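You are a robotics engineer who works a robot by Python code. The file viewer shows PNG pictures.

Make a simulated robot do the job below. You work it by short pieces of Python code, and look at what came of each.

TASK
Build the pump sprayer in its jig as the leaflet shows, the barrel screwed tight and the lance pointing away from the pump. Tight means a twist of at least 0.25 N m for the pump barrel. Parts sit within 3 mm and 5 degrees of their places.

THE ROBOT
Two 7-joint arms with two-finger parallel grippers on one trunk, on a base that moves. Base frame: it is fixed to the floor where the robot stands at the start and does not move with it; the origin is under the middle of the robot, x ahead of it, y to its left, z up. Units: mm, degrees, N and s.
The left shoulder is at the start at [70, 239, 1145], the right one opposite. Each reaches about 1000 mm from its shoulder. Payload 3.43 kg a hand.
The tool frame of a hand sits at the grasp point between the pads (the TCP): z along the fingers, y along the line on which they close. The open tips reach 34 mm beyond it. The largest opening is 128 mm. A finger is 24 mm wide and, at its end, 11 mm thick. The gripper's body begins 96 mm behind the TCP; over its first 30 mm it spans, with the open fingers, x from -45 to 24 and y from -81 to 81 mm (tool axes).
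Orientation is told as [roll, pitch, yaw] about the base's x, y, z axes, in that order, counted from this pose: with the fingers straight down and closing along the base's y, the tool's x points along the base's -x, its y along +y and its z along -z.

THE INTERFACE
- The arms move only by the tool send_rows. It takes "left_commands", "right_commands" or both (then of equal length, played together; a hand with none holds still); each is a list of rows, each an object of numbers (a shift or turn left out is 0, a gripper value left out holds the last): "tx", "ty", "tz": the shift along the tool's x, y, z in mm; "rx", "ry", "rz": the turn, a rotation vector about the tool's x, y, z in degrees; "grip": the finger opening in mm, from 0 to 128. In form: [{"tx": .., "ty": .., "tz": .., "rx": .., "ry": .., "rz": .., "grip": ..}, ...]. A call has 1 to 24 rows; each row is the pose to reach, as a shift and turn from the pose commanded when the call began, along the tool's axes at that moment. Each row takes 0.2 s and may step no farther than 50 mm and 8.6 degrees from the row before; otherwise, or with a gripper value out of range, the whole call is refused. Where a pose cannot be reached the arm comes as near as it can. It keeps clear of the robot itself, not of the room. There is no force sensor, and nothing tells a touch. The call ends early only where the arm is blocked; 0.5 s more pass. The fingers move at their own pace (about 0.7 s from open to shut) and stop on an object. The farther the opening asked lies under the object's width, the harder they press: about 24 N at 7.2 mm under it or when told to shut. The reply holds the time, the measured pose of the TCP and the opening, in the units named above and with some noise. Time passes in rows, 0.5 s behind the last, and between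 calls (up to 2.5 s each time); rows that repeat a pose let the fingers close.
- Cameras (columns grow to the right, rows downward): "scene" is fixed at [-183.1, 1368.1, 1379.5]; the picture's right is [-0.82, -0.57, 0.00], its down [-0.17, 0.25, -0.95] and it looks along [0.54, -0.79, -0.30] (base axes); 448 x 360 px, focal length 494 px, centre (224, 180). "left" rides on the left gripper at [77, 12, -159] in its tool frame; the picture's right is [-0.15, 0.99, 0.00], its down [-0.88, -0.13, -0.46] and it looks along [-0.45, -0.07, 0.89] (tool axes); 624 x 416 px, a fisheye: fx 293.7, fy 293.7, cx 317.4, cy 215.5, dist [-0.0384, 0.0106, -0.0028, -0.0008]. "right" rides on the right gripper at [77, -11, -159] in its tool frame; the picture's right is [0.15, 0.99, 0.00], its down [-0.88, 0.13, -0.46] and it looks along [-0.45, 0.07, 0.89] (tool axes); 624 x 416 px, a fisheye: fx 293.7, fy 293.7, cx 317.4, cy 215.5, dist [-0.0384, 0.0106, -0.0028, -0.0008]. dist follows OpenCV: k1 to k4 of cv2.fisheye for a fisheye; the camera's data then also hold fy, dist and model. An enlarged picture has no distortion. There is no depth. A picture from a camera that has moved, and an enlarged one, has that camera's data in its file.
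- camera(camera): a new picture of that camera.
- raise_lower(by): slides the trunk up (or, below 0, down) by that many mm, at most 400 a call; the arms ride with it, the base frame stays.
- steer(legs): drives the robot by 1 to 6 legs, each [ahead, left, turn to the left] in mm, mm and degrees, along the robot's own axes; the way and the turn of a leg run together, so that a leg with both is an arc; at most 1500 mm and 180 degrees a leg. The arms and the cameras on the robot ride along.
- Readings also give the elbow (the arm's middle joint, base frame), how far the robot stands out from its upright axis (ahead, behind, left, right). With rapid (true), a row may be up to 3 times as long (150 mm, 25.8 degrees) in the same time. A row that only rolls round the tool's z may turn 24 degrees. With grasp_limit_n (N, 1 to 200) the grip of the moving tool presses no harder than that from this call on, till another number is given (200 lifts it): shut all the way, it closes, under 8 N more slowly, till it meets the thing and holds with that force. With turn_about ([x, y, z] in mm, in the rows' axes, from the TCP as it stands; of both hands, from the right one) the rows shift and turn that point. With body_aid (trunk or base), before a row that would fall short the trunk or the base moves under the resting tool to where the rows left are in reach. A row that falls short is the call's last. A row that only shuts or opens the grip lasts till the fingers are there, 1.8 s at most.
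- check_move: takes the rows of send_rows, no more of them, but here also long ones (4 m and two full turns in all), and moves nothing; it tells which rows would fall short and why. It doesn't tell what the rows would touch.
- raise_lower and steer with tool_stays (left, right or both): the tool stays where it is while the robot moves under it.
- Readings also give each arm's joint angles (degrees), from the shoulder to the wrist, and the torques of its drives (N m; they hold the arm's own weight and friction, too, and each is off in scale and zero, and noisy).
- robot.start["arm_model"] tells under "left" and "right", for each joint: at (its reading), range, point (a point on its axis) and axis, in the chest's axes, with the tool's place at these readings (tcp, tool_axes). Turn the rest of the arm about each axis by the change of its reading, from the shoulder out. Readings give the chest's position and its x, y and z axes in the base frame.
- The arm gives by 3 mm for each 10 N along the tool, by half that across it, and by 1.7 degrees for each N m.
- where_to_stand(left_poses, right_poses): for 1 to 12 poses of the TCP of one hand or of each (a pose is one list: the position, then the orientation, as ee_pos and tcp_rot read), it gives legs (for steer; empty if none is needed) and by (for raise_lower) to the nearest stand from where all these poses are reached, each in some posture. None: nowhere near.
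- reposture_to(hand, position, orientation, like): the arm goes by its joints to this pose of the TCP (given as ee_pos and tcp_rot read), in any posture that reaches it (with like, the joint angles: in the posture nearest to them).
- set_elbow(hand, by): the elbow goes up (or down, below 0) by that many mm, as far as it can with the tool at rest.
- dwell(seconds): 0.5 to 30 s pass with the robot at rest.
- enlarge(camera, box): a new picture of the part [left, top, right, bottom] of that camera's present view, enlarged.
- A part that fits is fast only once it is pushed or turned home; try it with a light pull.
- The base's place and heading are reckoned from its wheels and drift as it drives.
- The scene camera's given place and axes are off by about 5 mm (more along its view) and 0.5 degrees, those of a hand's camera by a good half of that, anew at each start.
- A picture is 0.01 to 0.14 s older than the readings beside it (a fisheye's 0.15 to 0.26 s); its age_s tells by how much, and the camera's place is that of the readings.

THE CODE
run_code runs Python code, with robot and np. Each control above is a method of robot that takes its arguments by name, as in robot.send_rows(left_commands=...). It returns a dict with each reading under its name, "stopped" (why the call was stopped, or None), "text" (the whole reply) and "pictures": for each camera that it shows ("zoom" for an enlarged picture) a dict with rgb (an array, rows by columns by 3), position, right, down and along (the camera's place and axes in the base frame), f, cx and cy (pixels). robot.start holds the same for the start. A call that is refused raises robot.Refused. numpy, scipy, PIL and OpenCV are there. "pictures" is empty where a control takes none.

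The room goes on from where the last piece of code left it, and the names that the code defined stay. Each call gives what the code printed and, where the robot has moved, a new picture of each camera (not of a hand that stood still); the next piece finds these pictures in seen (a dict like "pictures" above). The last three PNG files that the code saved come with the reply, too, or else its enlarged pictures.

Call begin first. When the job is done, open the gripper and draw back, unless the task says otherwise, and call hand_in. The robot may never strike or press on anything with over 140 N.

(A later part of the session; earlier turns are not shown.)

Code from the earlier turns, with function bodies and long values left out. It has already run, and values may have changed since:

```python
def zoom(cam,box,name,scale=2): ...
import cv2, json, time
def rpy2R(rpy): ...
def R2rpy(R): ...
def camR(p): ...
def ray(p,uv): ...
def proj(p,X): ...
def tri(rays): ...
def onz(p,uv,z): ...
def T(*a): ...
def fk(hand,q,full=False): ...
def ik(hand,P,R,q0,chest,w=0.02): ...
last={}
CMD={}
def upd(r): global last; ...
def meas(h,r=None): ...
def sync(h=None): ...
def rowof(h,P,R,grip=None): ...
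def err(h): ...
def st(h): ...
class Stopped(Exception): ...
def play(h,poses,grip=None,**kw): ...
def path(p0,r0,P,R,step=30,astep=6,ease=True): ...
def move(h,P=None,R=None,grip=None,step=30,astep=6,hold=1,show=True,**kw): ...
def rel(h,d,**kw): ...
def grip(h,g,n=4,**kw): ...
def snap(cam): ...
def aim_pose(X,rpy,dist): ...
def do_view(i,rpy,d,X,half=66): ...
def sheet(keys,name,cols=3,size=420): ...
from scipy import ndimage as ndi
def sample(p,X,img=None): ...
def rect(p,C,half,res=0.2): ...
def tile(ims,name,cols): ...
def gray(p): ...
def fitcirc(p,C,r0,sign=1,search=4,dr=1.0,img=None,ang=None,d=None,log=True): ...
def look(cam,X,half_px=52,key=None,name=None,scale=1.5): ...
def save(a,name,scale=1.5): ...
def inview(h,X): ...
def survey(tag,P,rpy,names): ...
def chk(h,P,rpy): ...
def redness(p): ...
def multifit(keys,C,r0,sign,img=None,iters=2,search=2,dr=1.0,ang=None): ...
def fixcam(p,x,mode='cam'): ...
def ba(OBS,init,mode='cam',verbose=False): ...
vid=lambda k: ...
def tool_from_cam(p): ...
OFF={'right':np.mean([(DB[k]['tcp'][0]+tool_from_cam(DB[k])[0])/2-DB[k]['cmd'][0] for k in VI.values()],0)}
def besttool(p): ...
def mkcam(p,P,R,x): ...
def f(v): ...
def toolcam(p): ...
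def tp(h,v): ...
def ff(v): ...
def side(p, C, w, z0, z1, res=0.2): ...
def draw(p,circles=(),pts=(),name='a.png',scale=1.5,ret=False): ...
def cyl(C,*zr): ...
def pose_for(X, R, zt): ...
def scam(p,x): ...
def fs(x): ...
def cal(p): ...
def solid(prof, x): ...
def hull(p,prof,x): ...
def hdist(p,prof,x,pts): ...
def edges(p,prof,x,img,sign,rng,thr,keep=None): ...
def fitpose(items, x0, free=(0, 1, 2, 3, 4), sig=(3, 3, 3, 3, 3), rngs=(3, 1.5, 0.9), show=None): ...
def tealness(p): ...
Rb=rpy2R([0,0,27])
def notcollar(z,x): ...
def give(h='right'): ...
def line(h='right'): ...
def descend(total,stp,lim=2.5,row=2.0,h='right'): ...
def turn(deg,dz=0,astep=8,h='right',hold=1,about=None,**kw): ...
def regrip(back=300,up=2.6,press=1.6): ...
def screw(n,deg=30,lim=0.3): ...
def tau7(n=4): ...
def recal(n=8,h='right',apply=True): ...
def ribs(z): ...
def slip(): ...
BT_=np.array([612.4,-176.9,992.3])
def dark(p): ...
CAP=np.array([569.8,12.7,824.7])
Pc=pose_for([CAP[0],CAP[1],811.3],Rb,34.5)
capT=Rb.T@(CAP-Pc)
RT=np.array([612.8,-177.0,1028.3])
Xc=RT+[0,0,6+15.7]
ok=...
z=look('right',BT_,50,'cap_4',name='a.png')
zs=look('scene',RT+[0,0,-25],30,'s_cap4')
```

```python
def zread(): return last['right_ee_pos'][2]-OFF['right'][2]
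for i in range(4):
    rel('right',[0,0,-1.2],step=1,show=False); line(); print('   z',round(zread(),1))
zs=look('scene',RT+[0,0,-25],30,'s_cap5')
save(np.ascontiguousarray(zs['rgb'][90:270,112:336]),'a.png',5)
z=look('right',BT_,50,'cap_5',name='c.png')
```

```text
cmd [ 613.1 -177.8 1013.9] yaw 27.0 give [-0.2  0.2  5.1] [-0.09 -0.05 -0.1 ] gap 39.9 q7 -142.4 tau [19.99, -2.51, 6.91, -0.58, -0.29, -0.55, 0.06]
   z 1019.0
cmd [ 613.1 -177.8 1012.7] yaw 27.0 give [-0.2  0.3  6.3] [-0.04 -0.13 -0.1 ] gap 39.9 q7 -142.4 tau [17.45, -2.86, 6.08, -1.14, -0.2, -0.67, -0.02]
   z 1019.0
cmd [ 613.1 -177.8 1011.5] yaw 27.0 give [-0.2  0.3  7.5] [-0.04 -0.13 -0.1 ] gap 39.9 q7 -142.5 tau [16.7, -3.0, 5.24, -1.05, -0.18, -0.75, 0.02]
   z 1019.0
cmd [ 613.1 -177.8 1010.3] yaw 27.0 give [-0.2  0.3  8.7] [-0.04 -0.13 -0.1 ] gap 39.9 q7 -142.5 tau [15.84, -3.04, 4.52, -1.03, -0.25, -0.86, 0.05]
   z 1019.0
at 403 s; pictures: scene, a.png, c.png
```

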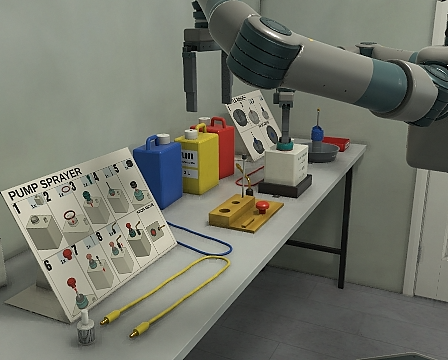

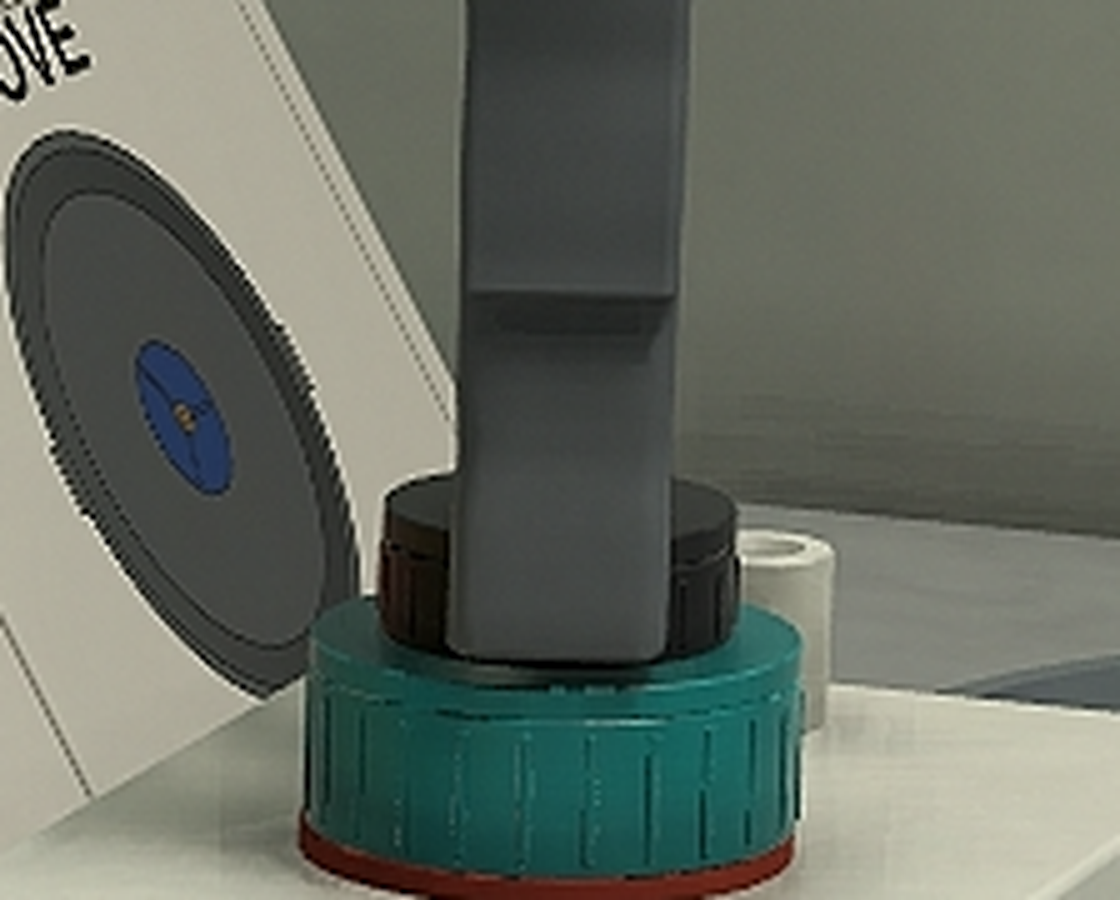

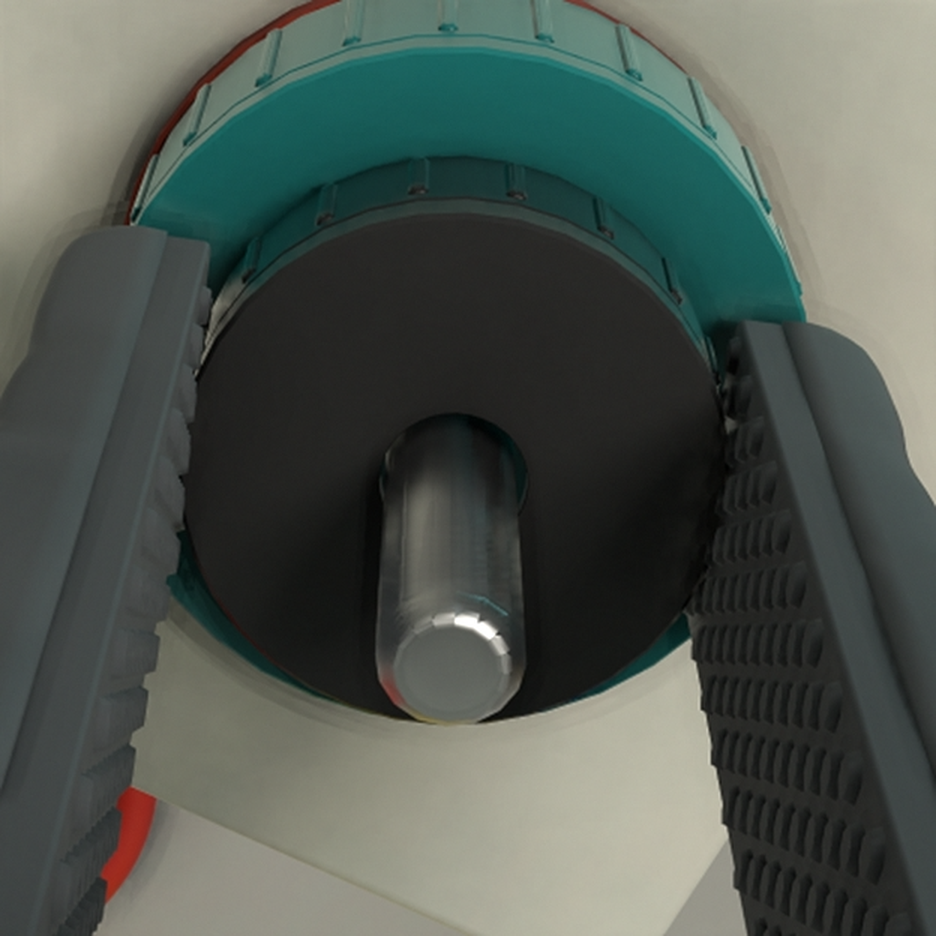

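```python
move('right',[613.1,-177.8,1018.0],step=2,show=False); line(); print('   z',round(zread(),1))
for i in range(3):
    rel('right',[0,0,1.0],step=1,show=False); line(); print('   z',round(zread(),1))
zs=look('scene',RT+[0,0,-25],30,'s_cap6')
save(np.ascontiguousarray(zs['rgb'][90:270,112:336]),'a.png',5)
```

```text
cmd [ 613.1 -177.8 1018. ] yaw 27.0 give [-0.3  0.3  1. ] [-0.09 -0.05 -0.1 ] gap 39.9 q7 -142.3 tau [23.01, -1.26, 9.62, -1.09, -0.21, -0.51, 0.07]
   z 1019.0
cmd [ 613.1 -177.8 1019. ] yaw 27.0 give [-0.3  0.3  0.1] [ 0.   0.  -0.1] gap 39.9 q7 -142.3 tau [24.44, -1.2, 10.4, -1.05, -0.07, -0.3, 0.11]
   z 1019.1
cmd [ 613.1 -177.8 1020. ] yaw 27.0 give [ 0.   0.3 -0.8] [ 0.   0.  -0.1] gap 39.9 q7 -142.3 tau [25.79, -1.78, 11.39, -1.55, 0.07, -0.07, 0.03]
   z 1019.2
cmd [ 613.1 -177.8 1021. ] yaw 27.0 give [ 0.3  0.4 -0.6] [ 0.   0.  -0.1] gap 39.9 q7 -142.4 tau [26.11, -1.86, 11.8, -1.58, 0.06, -0.09, 0.02]
   z 1020.4
at 406 s; pictures: scene, a.png
```

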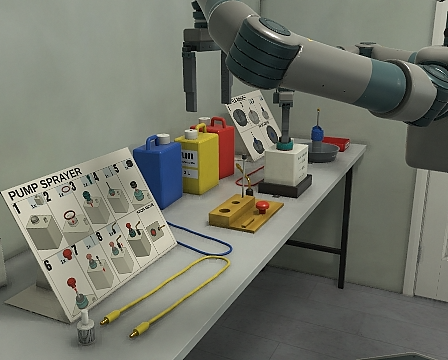

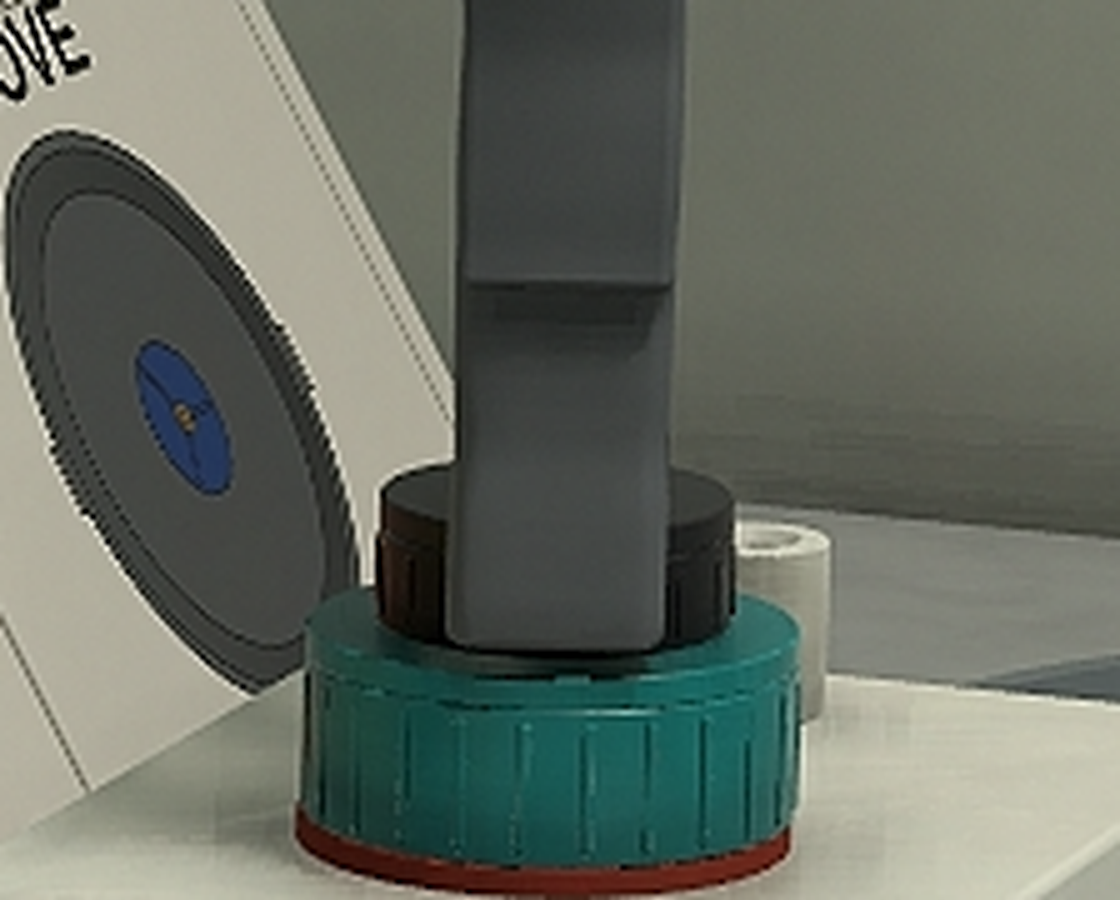

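```python
move('right',[612.9,-177.9,1017.3],step=1,show=False); line()
move('right',[612.9,-177.9,1018.4],step=1,show=False)
play('right',[CMD['right']]*4,60)
rel('right',[0,0,65],step=12,show=False); line()
z=look('right',RT+[0,0,-15],50,'cap_7')
c,r=fitcirc(z,[612.8,-177,997],20.5,1,img=tealness(z),search=2,dr=.3,ang=np.r_[np.arange(-90,0,3.),np.arange(50,140,3.)]); print('cap',c,r)
zs=look('scene',RT+[0,0,-25],30,'s_cap7')
save(np.ascontiguousarray(zs['rgb'][90:270,112:336]),'c.png',5)
KN=np.array([548.2,87.0,844.2])
rel('right',[0,0,30],show=False)
move('right',pose_for([KN[0],KN[1],1070],Rb,34.5),Rb,show=False)
move('right',pose_for([KN[0],KN[1],855],Rb,34.5),Rb,step=22,hold=3,show=False); line()
z=look('right',KN,55,'knob_1')
zs=look('scene',KN+[10,0,35],30,'s_knob1')
KP=[(0,16.5),(-6,22),(-16,22)]
xk=fitpose([(z,KP,redness(z),-1,3,None),(zs,KP,redness(zs),-1,6,lambda E,N:abs(N[:,0])>.8)],np.r_[KN,0,0],free=(0,1),show=['a.png','b.png'])
```

```text
cmd [ 612.9 -177.9 1017.3] yaw 27.0 give [0.1 0.5 1.9] [ 0.05 -0.09 -0.1 ] gap 39.9 q7 -142.3 tau [23.34, -1.94, 9.62, -1.28, -0.05, -0.19, 0.05]
cmd [ 612.9 -177.9 1083.4] yaw 27.0 give [-0.5 -0.5  2. ] [-0.09 -0.05 -0.1 ] gap 59.9 q7 -142.9 tau [23.95, -2.52, 10.11, -2.04, 0.23, 0.1, 0.07]
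cap [ 613.71 -177.08  997.  ] 20.7738593235653
cmd [547.7  86.3 889.5] yaw 27.0 give [ 1.3  0.1 -0.4] [-0.09 -0.05 -0.2 ] gap 59.9 q7 -118.5 tau [24.32, -1.48, 9.79, -0.32, 0.11, -0.03, 0.02]
fit [549.35  86.98 844.2    0.     0.  ] [(309, -0.16), (8, 0.4)]
at 418 s; pictures: scene, right, c.png, a.png, b.png
```

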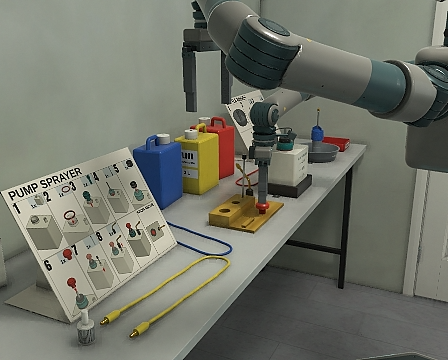

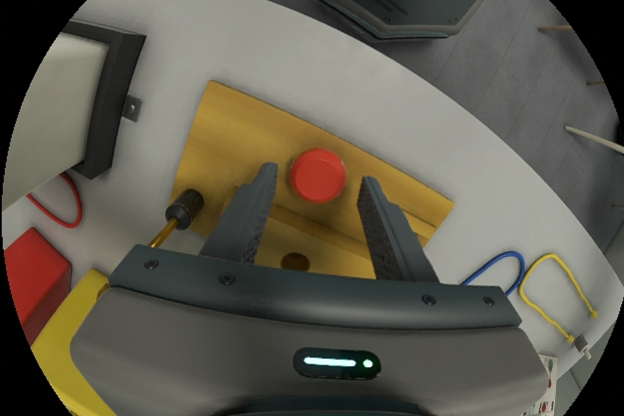

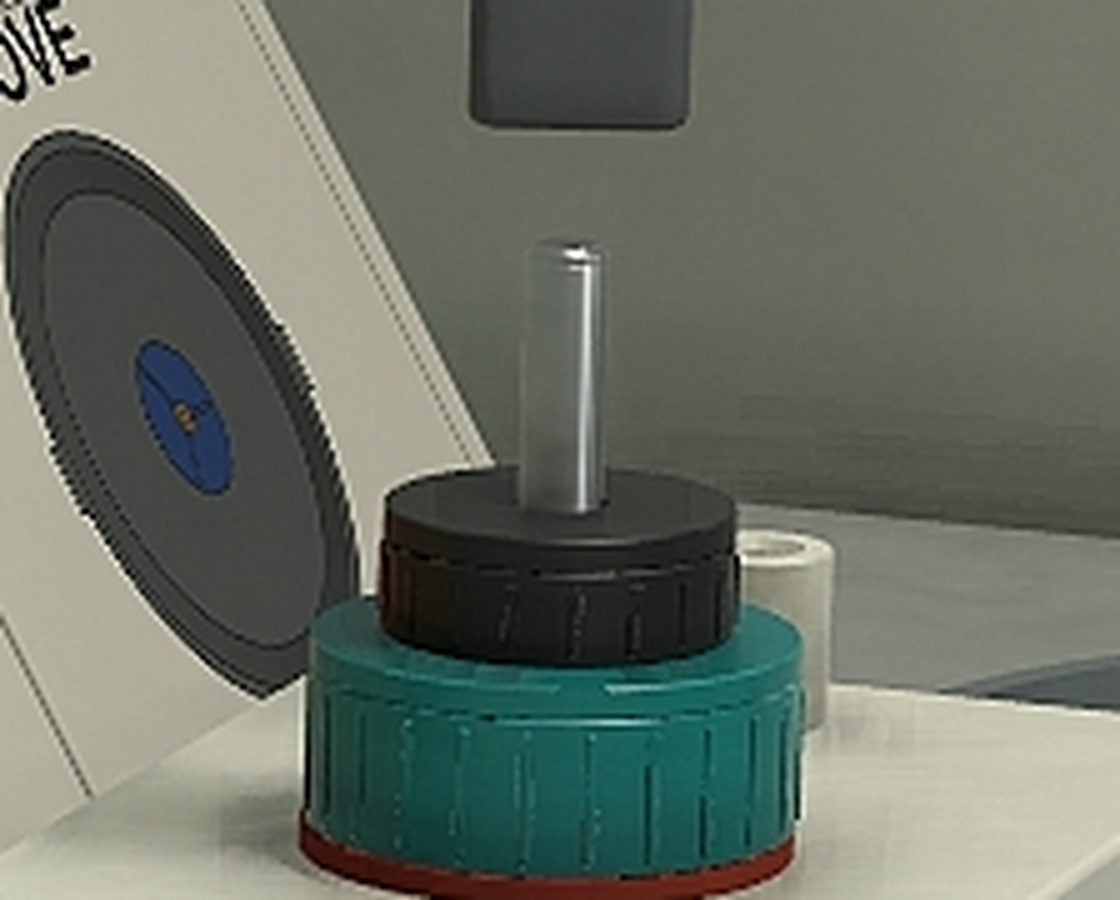

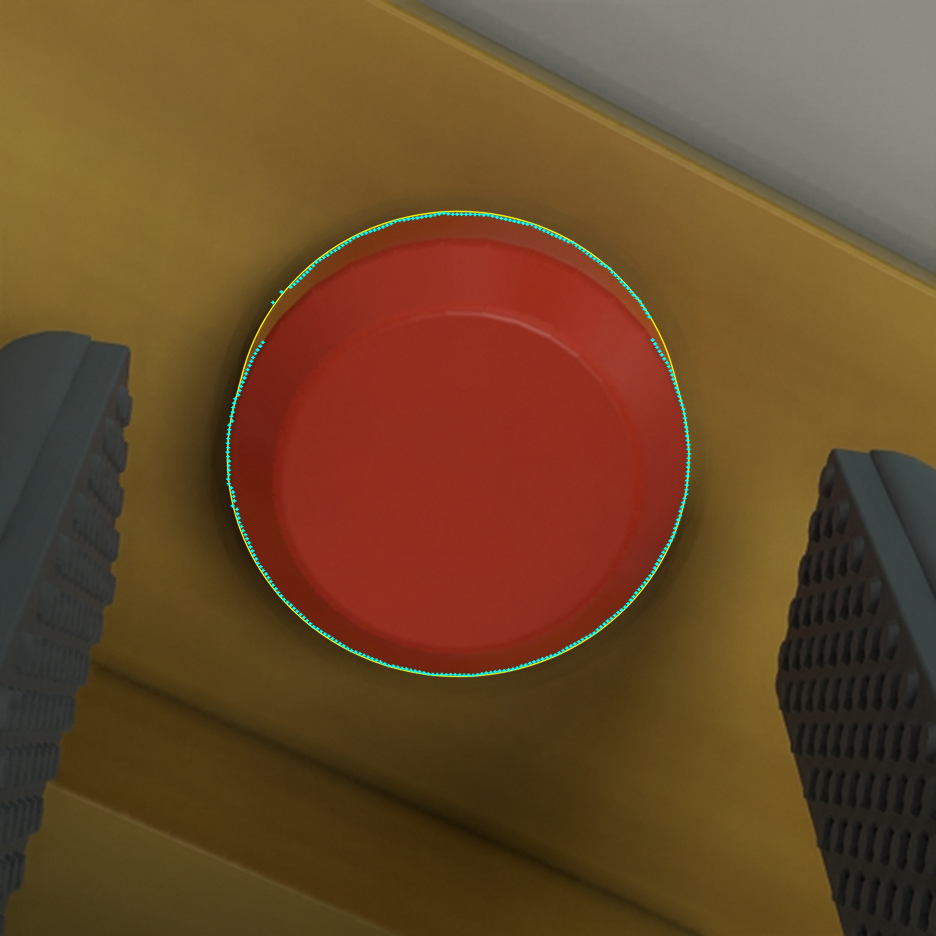

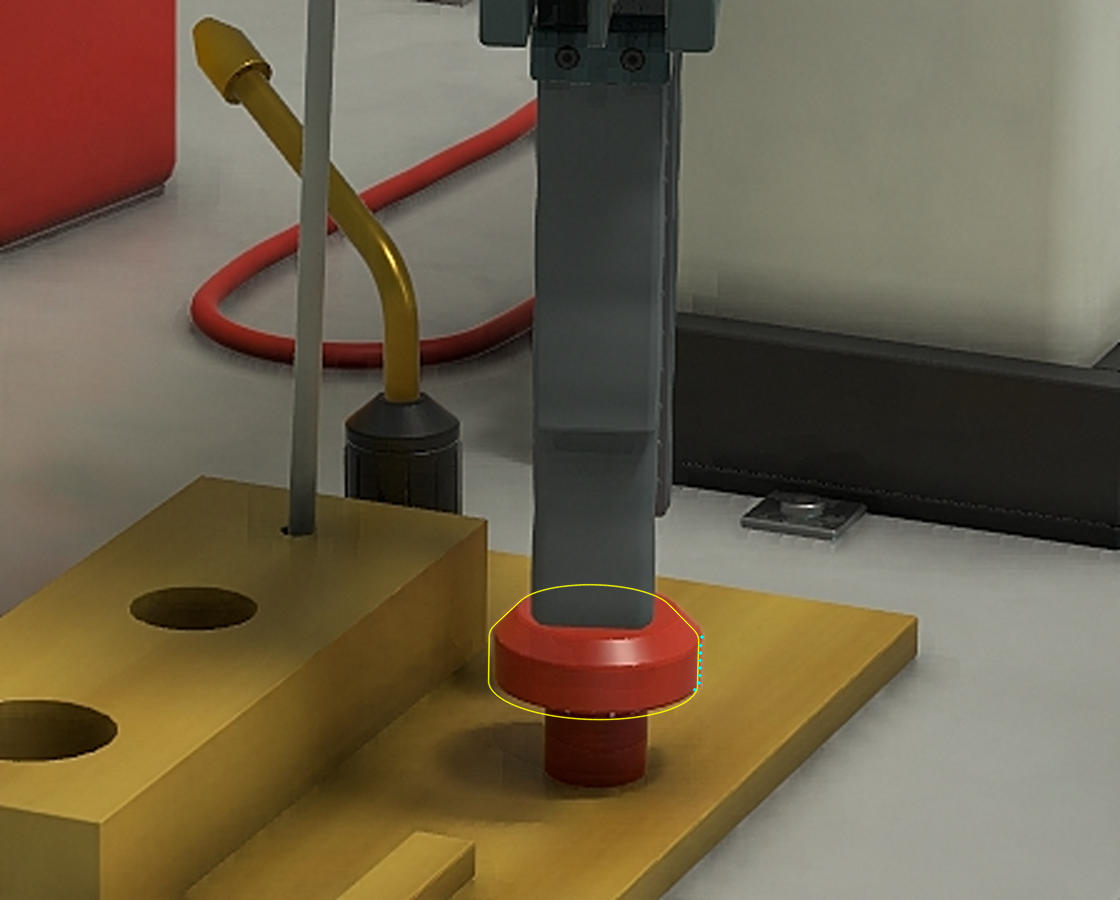

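```python
KN=np.array([548.9,86.8,844.2])
Pk=pose_for([KN[0],KN[1],825],Rb,34.5)
move('right',Pk,Rb,grip=55,step=7,hold=2,show=False); line()
play('right',[CMD['right']]*6,0); line()
knT=Rb.T@(KN-Pk)
rel('right',[0,0,20],step=6,show=False)
move('right',[545,84,1130],show=False)
RT=np.array([613.2,-177.1,1028.3])
Xk=RT+[0,0,6+35.2]
move('right',Xk-Rb@knT+[0,0,40],show=False)
move('right',Xk-Rb@knT,step=10,hold=3,show=False); line()
z=look('right',Xk+[0,0,-25],56,'knob_2')
zs=look('scene',RT+[0,0,0],30,'s_knob2')
KP=[(0,16.5),(-5.7,21.9),(-15.3,21.9)]
xk=fitpose([(z,KP,redness(z),-1,3,None),(zs,KP,redness(zs),-1,6,lambda E,N:abs(N[:,0])>.8)],np.r_[Xk,0,0],free=(0,1,2),sig=(2,2,1,1,1),show=['a.png'])
c,r=fitcirc(z,[612.8,-177,980.3],29.2,-1,img=tealness(z),search=2,dr=.2,ang=np.arange(130,285,3.)); print('collar in wrist',c,r)
save(np.ascontiguousarray(zs['rgb'][90:270,112:336]),'b.png',5)
```

```text
cmd [548.4  86.1 859.5] yaw 27.0 give [2.1 0.  0.7] [-0.13  0.04 -0.2 ] gap 54.9 q7 -119.2 tau [23.92, -1.95, 9.39, 0.0, 0.05, -0.09, 0.04]
cmd [548.4  86.1 859.5] yaw 27.0 give [0.8 0.3 0.2] [-0.09 -0.05 -0.2 ] gap 42.1 q7 -119.0 tau [24.93, -0.91, 9.45, 0.4, 0.07, -0.03, 0.09]
cmd [ 612.7 -177.8 1084.8] yaw 27.0 give [ 0.1  0.3 -0.2] [-0.09 -0.05 -0.2 ] gap 42.1 q7 -143.0 tau [23.41, -1.51, 9.97, -1.9, 0.16, 0.02, 0.06]
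fit [ 613.07 -177.15 1068.17    0.      0.  ] [(313, 0.01), (1, -1.29)]
collar in wrist [ 613.32 -177.13  980.3 ] 29.300350206092034
at 431 s; pictures: scene, right, a.png, b.png
```

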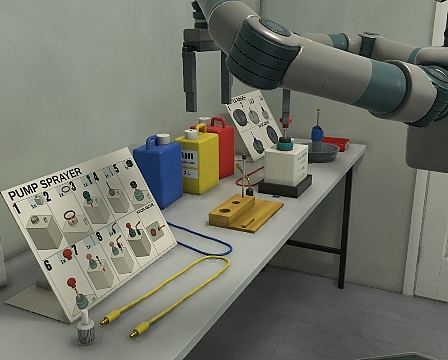

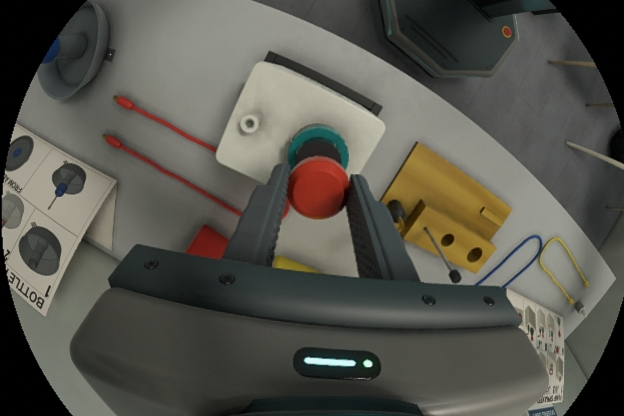

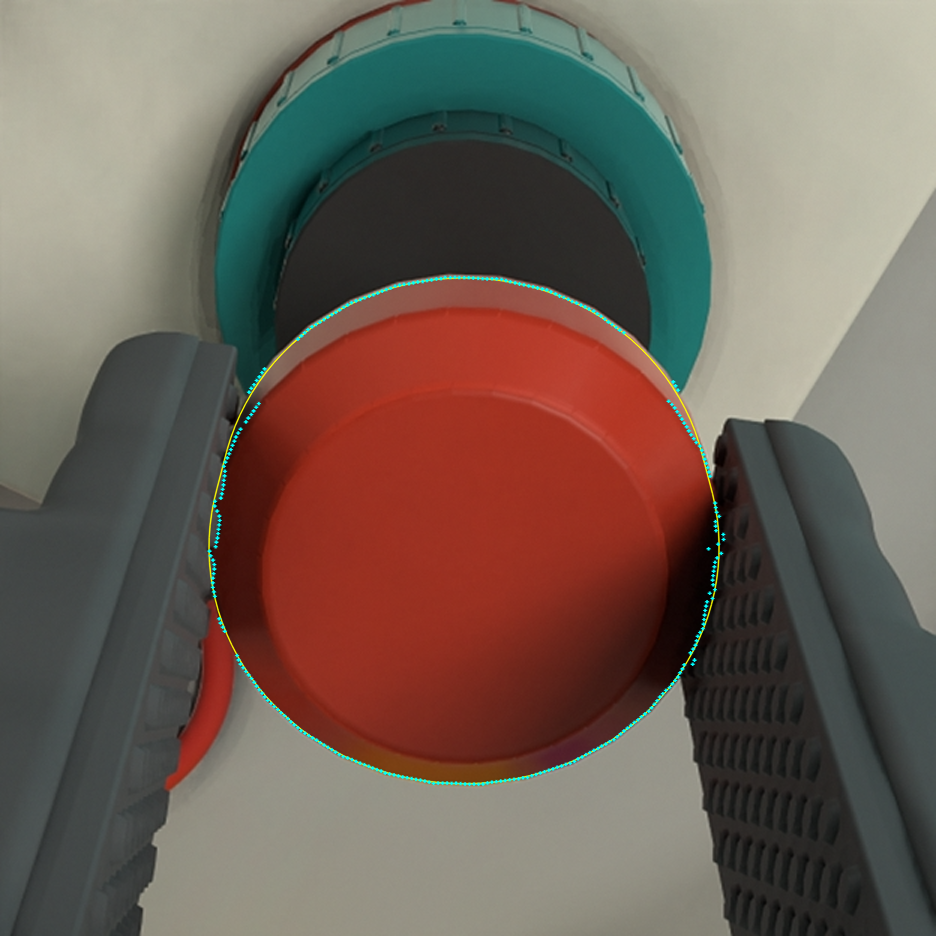

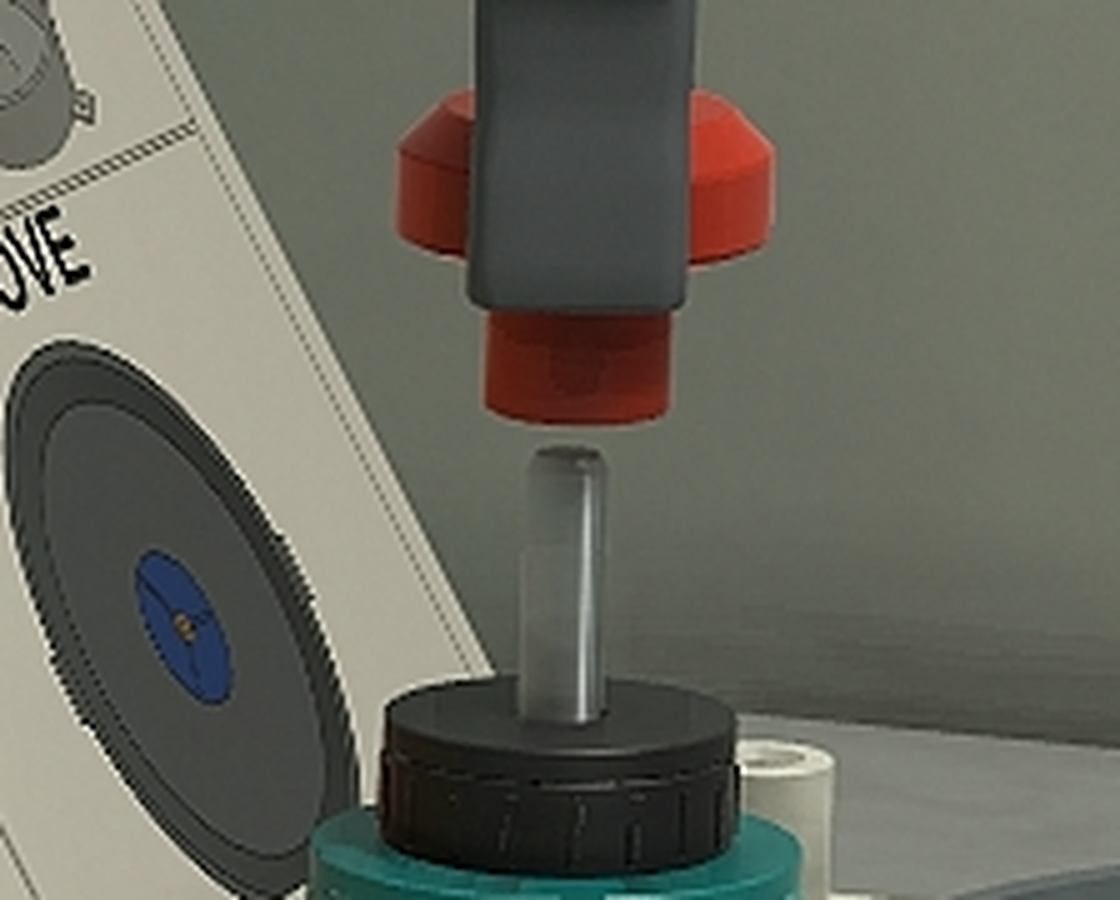

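```python
rel('right',[0.85,0.2,-3.5],step=2,hold=2,show=False); line()
zs=look('scene',RT+[0,0,0],30,'s_knob3')
save(np.ascontiguousarray(zs['rgb'][90:270,112:336]),'a.png',5)
ok=descend(32,2,lim=3.2,row=1)
print('knob top cmd',CMD['right'][0]+Rb@knT)
zs=look('scene',RT+[0,0,0],30,'s_knob4')
save(np.ascontiguousarray(zs['rgb'][90:270,112:336]),'b.png',5)
```

```text
cmd [ 613.5 -177.6 1081.3] yaw 27.0 give [-0.7  1.   0.2] [-0.09 -0.05 -0.2 ] gap 42.1 q7 -143.0 tau [23.32, -2.14, 9.76, -1.35, 0.02, -0.11, 0.08]
cmd [ 613.5 -177.6 1079.3] yaw 27.0 give [0.4 0.2 1.2] [-0.09 -0.05 -0.2 ] gap 42.1 q7 -143.0 tau [23.65, -2.14, 9.62, -1.41, 0.02, -0.09, 0.04]
cmd [ 613.5 -177.6 1077.3] yaw 27.0 give [-0.5  0.7  1.1] [-0.09 -0.05 -0.2 ] gap 42.1 q7 -142.9 tau [23.25, -1.61, 9.68, -1.42, 0.07, -0.08, 0.07]
cmd [ 613.5 -177.6 1075.3] yaw 27.0 give [0.1 0.5 0.5] [-0.09 -0.05 -0.2 ] gap 42.1 q7 -142.9 tau [23.07, -1.62, 9.96, -1.55, 0.06, -0.09, 0.08]
cmd [ 613.5 -177.6 1073.3] yaw 27.0 give [-0.1  1.   1.5] [-0.09 -0.05 -0.2 ] gap 42.1 q7 -142.9 tau [23.26, -1.99, 9.81, -1.41, 0.02, -0.08, 0.08]
cmd [ 613.5 -177.6 1071.3] yaw 27.0 give [0.  0.7 1.5] [-0.09 -0.05 -0.2 ] gap 42.1 q7 -143.0 tau [22.97, -2.76, 9.95, -1.83, 0.02, -0.1, 0.1]
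cmd [ 613.5 -177.6 1069.3] yaw 27.0 give [0.8 0.1 0.5] [-0.09 -0.05 -0.2 ] gap 42.1 q7 -142.8 tau [23.45, -1.43, 9.82, -1.49, 0.02, -0.07, 0.04]
cmd [ 613.5 -177.6 1067.3] yaw 27.0 give [-0.7  0.2 -0.5] [-0.09 -0.05 -0.2 ] gap 42.1 q7 -142.8 tau [23.66, -2.09, 9.53, -1.27, -0.02, -0.07, 0.02]
cmd [ 613.5 -177.6 1065.3] yaw 27.0 give [0.8 0.6 0.4] [-0.09 -0.05 -0.2 ] gap 42.1 q7 -143.0 tau [23.48, -0.89, 9.93, -1.23, -0.02, -0.1, 0.05]
cmd [ 613.5 -177.6 1063.3] yaw 27.0 give [1.5 0.2 1.3] [-0.09 -0.05 -0.2 ] gap 42.1 q7 -142.9 tau [23.33, -1.93, 9.68, -1.02, -0.03, -0.08, 0.06]
cmd [ 613.5 -177.6 1061.3] yaw 27.0 give [0.2 0.7 2. ] [-0.04 -0.13 -0.2 ] gap 42.1 q7 -142.7 tau [21.53, -2.36, 8.32, -1.71, 0.07, -0.07, 0.07]
cmd [ 613.5 -177.6 1059.3] yaw 27.0 give [-0.3  0.5  4.3] [-0.13 -0.18 -0.2 ] gap 42.1 q7 -142.7 tau [20.87, -2.55, 7.11, -1.14, -0.01, -0.05, 0.11]
contact
knob top cmd [ 614.05 -176.9  1044.  ]
at 440 s; pictures: scene, right, a.png, b.png
```

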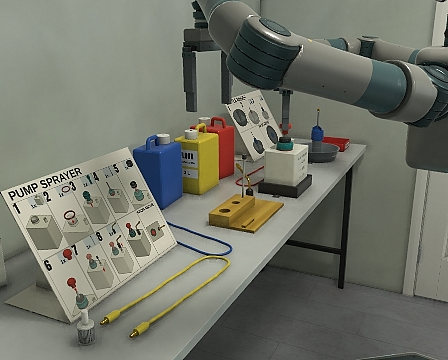

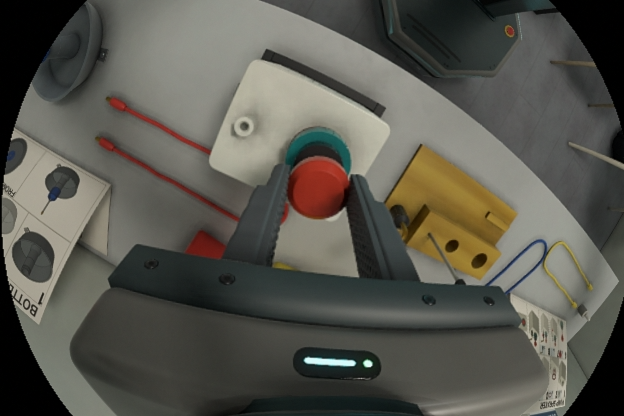

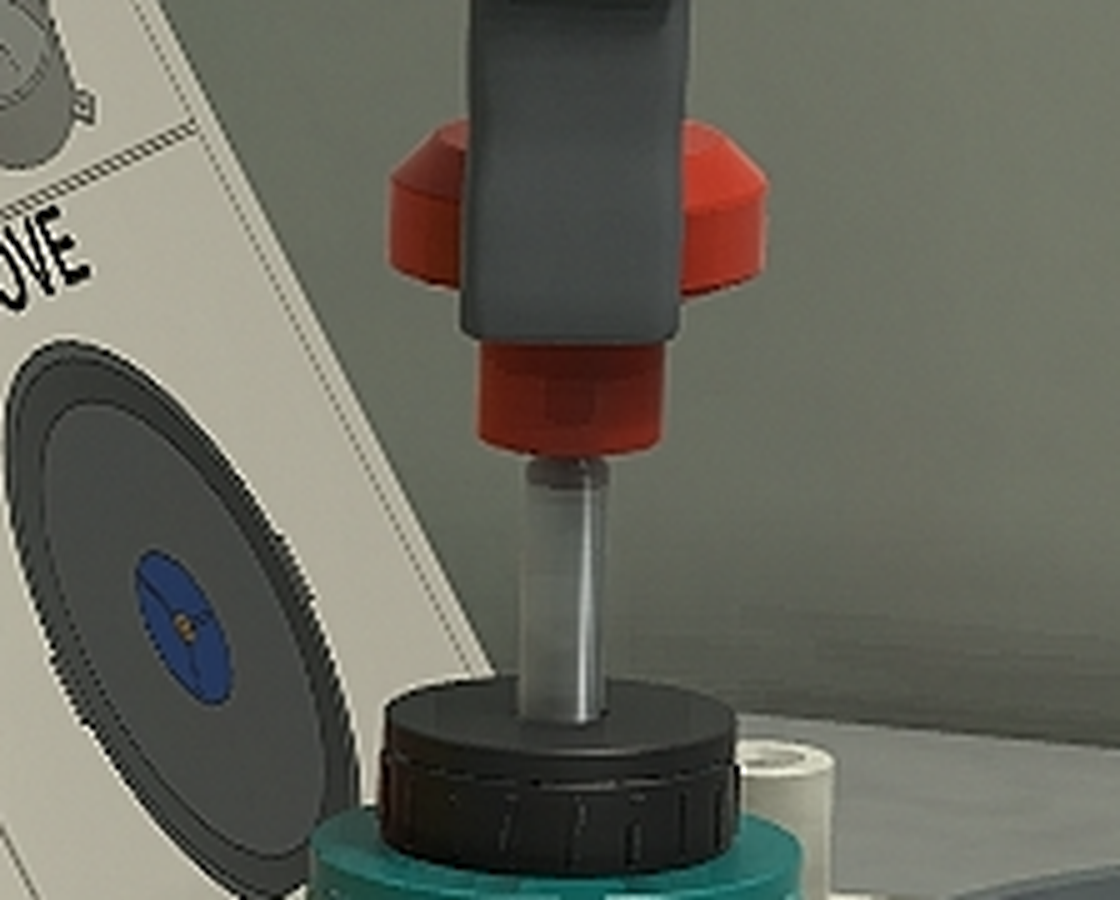

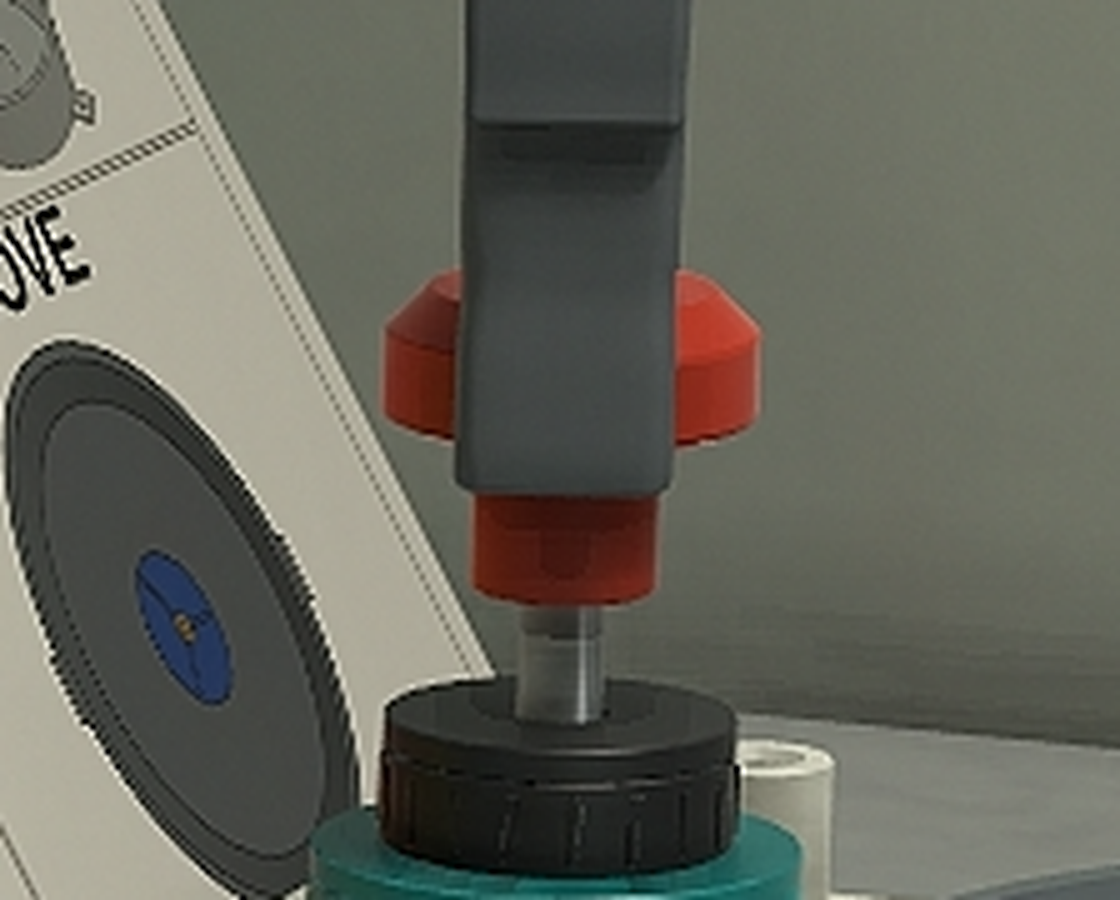

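```python
for i in range(4):
    rel('right',[0,0,-1.1],step=1,show=False); line(); print('   z',round(zread(),1))
zs=look('scene',RT+[0,0,0],30,'s_knob5')
save(np.ascontiguousarray(zs['rgb'][90:270,112:336]),'a.png',5)
zc=zread()
move('right',[613.5,-177.6,zc-0.8],step=2,show=False); line()
for i in range(3):
    rel('right',[0,0,1.2],step=1,show=False); line(); print('   z',round(zread(),1))
zs=look('scene',RT+[0,0,0],30,'s_knob6')
save(np.ascontiguousarray(zs['rgb'][90:270,112:336]),'b.png',5)
```

```text
cmd [ 613.5 -177.6 1058.2] yaw 27.0 give [-0.2  0.5  5.4] [-0.13 -0.18 -0.2 ] gap 42.1 q7 -142.8 tau [18.66, -1.41, 6.16, -1.0, 0.0, -0.27, 0.08]
   z 1063.6
cmd [ 613.5 -177.6 1057.1] yaw 27.0 give [0.4 0.4 6.5] [-0.09 -0.05 -0.2 ] gap 42.1 q7 -143.0 tau [17.68, -2.25, 5.57, -1.38, -0.17, -0.29, -0.01]
   z 1063.6
cmd [ 613.5 -177.6 1056. ] yaw 27.0 give [-0.1  0.6  7.6] [-0.13 -0.18 -0.2 ] gap 42.1 q7 -142.9 tau [16.5, -1.8, 4.65, -0.89, 0.01, -0.29, -0.02]
   z 1063.6
cmd [ 613.5 -177.6 1054.9] yaw 27.0 give [-0.1  0.3  8.7] [ 0.05 -0.31 -0.3 ] gap 42.1 q7 -143.0 tau [15.08, -1.82, 4.24, -1.26, 0.04, -0.18, -0.01]
   z 1063.6
cmd [ 613.5 -177.6 1062.8] yaw 27.0 give [-0.5  0.2  1.9] [ 0.09 -0.18 -0.3 ] gap 42.1 q7 -142.8 tau [22.23, -1.23, 8.89, -1.35, -0.03, 0.03, 0.1]
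cmd [ 613.5 -177.6 1064. ] yaw 27.0 give [-0.9 -0.1  0.8] [ 0.   -0.22 -0.3 ] gap 42.1 q7 -142.7 tau [24.06, -2.19, 9.59, -1.83, 0.15, 0.15, 0.05]
   z 1064.8
cmd [ 613.5 -177.6 1065.2] yaw 27.0 give [0.1 0.4 1.4] [-0.09 -0.05 -0.2 ] gap 42.1 q7 -142.7 tau [24.21, -1.26, 10.05, -1.26, 0.17, 0.04, 0.11]
   z 1066.6
cmd [ 613.5 -177.6 1066.4] yaw 27.0 give [1.  1.3 0.4] [-0.09 -0.05 -0.2 ] gap 42.1 q7 -142.8 tau [24.56, -2.35, 10.2, -1.76, 0.15, 0.06, -0.03]
   z 1066.8
at 446 s; pictures: scene, right, a.png, b.png
```

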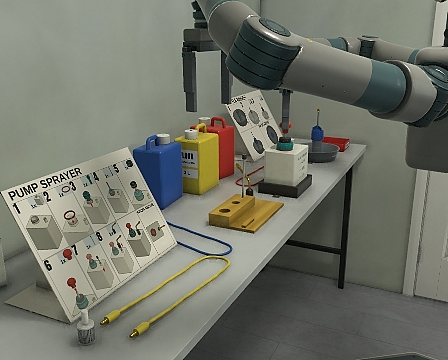

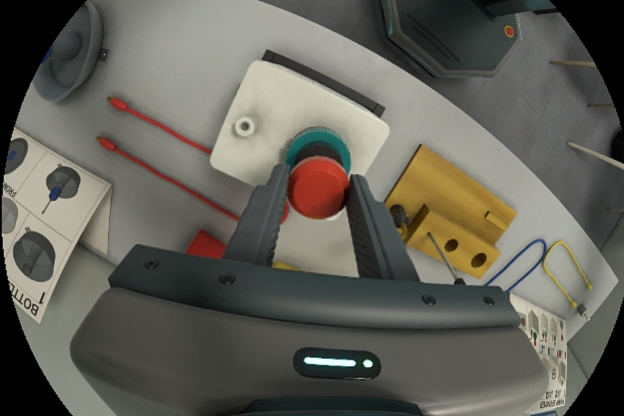

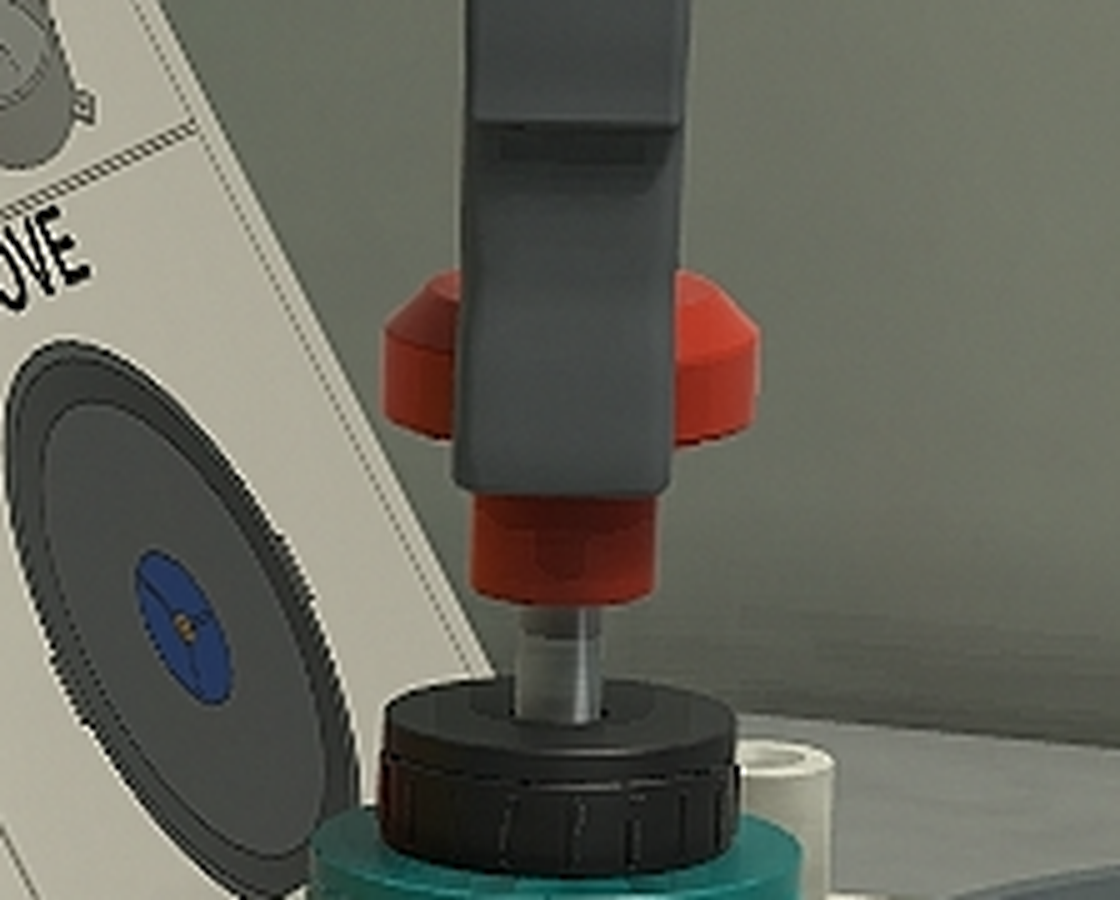

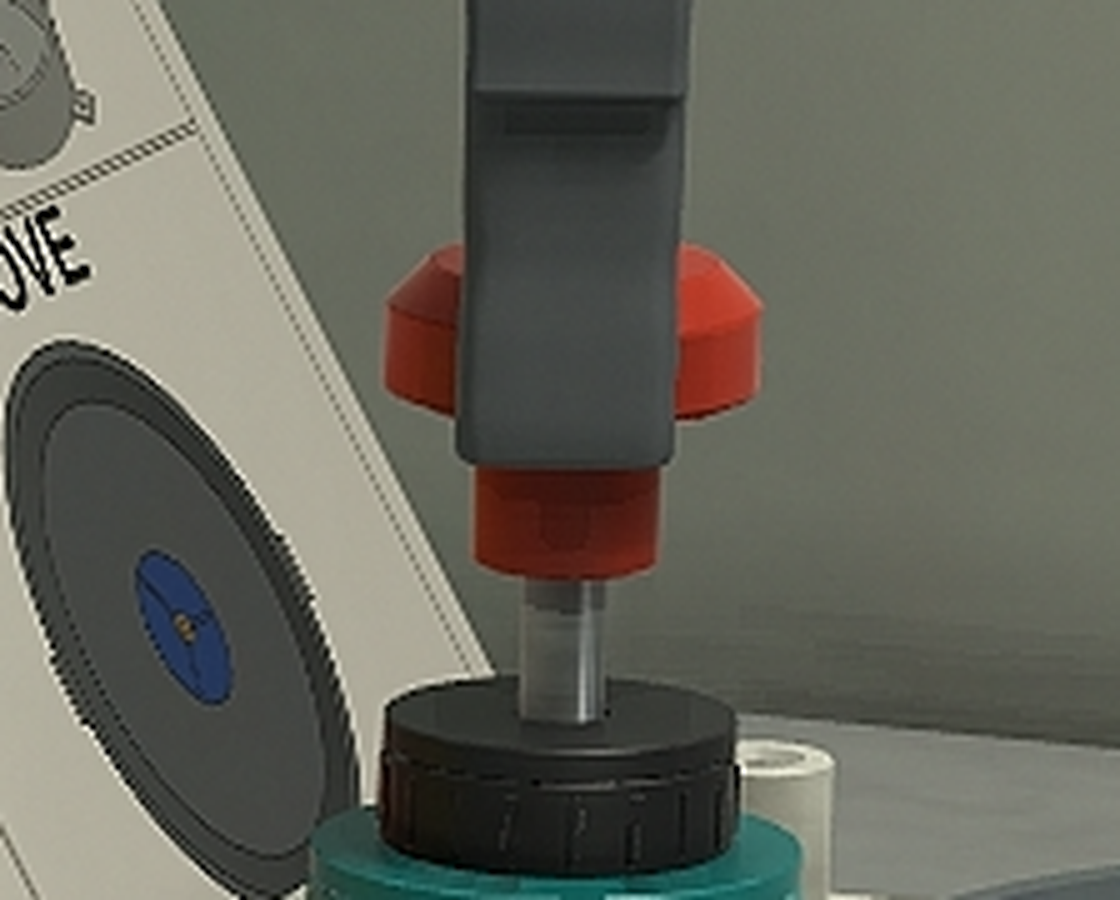

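```python
def prof_edges(zs,C,z0,z1,r,feat):
    n=np.array(C,float)-zs['position']; n[2]=0; n/=np.linalg.norm(n); rt=np.array([n[1],-n[0],0])
    a=np.arange(-r-3,r+3,0.05); zz=np.arange(z0,z1,0.3)
    X=np.array([C[0],C[1],0])+a[None,:,None]*rt+zz[:,None,None]*np.array([0,0,1.])
    uv=proj(zs,X.reshape(-1,3))-.5
    g=ndi.map_coordinates(feat,[uv[:,1],uv[:,0]],order=3).reshape(X.shape[:2]).mean(0)
    return a,g
def shift(g0,g1):
    sh=np.arange(-50,51); d0=np.gradient(g0); d1=np.gradient(g1)
    return sh[np.argmax([np.dot(d0[55:-55],np.roll(d1,-k)[55:-55]) for k in sh])]*0.05
Pk0=np.array([613.5,-177.6,1063.8]); move('right',Pk0,step=1,show=False); line()
sr=np.array([-0.889,-0.457,0]); G=[]; crops=[]
for d in (0,2.0,-2.0,0):
    move('right',Pk0+sr*d,step=0.7,hold=2,show=False)
    zs=look('scene',RT+[0,0,0],30)
    g=[prof_edges(zs,RT,1016,1022,13,redness(zs))[1],prof_edges(zs,RT,1003,1009,7,gray(zs))[1],prof_edges(zs,RT,984,993,23,gray(zs))[1]]
    G.append(g); crops.append(cv2.resize(zs['rgb'][160:270,184:264],None,fx=4.5,fy=4.5,interpolation=cv2.INTER_CUBIC))
    print(d,'stem, rod, cap shift',[round(shift(a,b),2) for a,b in zip(G[0],g)],give()[0])
tile(crops,'a.png',4)
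```

```text
cmd [ 613.5 -177.6 1063.8] yaw 27.0 give [-1.4  0.4  0.9] [ 0.05 -0.09 -0.2 ] gap 42.1 q7 -142.8 tau [23.75, -2.08, 9.62, -1.36, 0.0, 0.03, 0.03]
0 stem, rod, cap shift [np.float64(0.0), np.float64(0.0), np.float64(0.0)] [-1.46  0.38  0.85]
2.0 stem, rod, cap shift [np.float64(1.25), np.float64(1.2), np.float64(0.55)] [0.82 1.6  1.05]
-2.0 stem, rod, cap shift [np.float64(-1.6), np.float64(-1.7), np.float64(-0.5)] [ 0.27 -1.13  1.65]
0 stem, rod, cap shift [np.float64(-0.65), np.float64(-0.6), np.float64(0.0)] [ 0.34 -0.02  0.25]
at 453 s; pictures: scene, a.png
```

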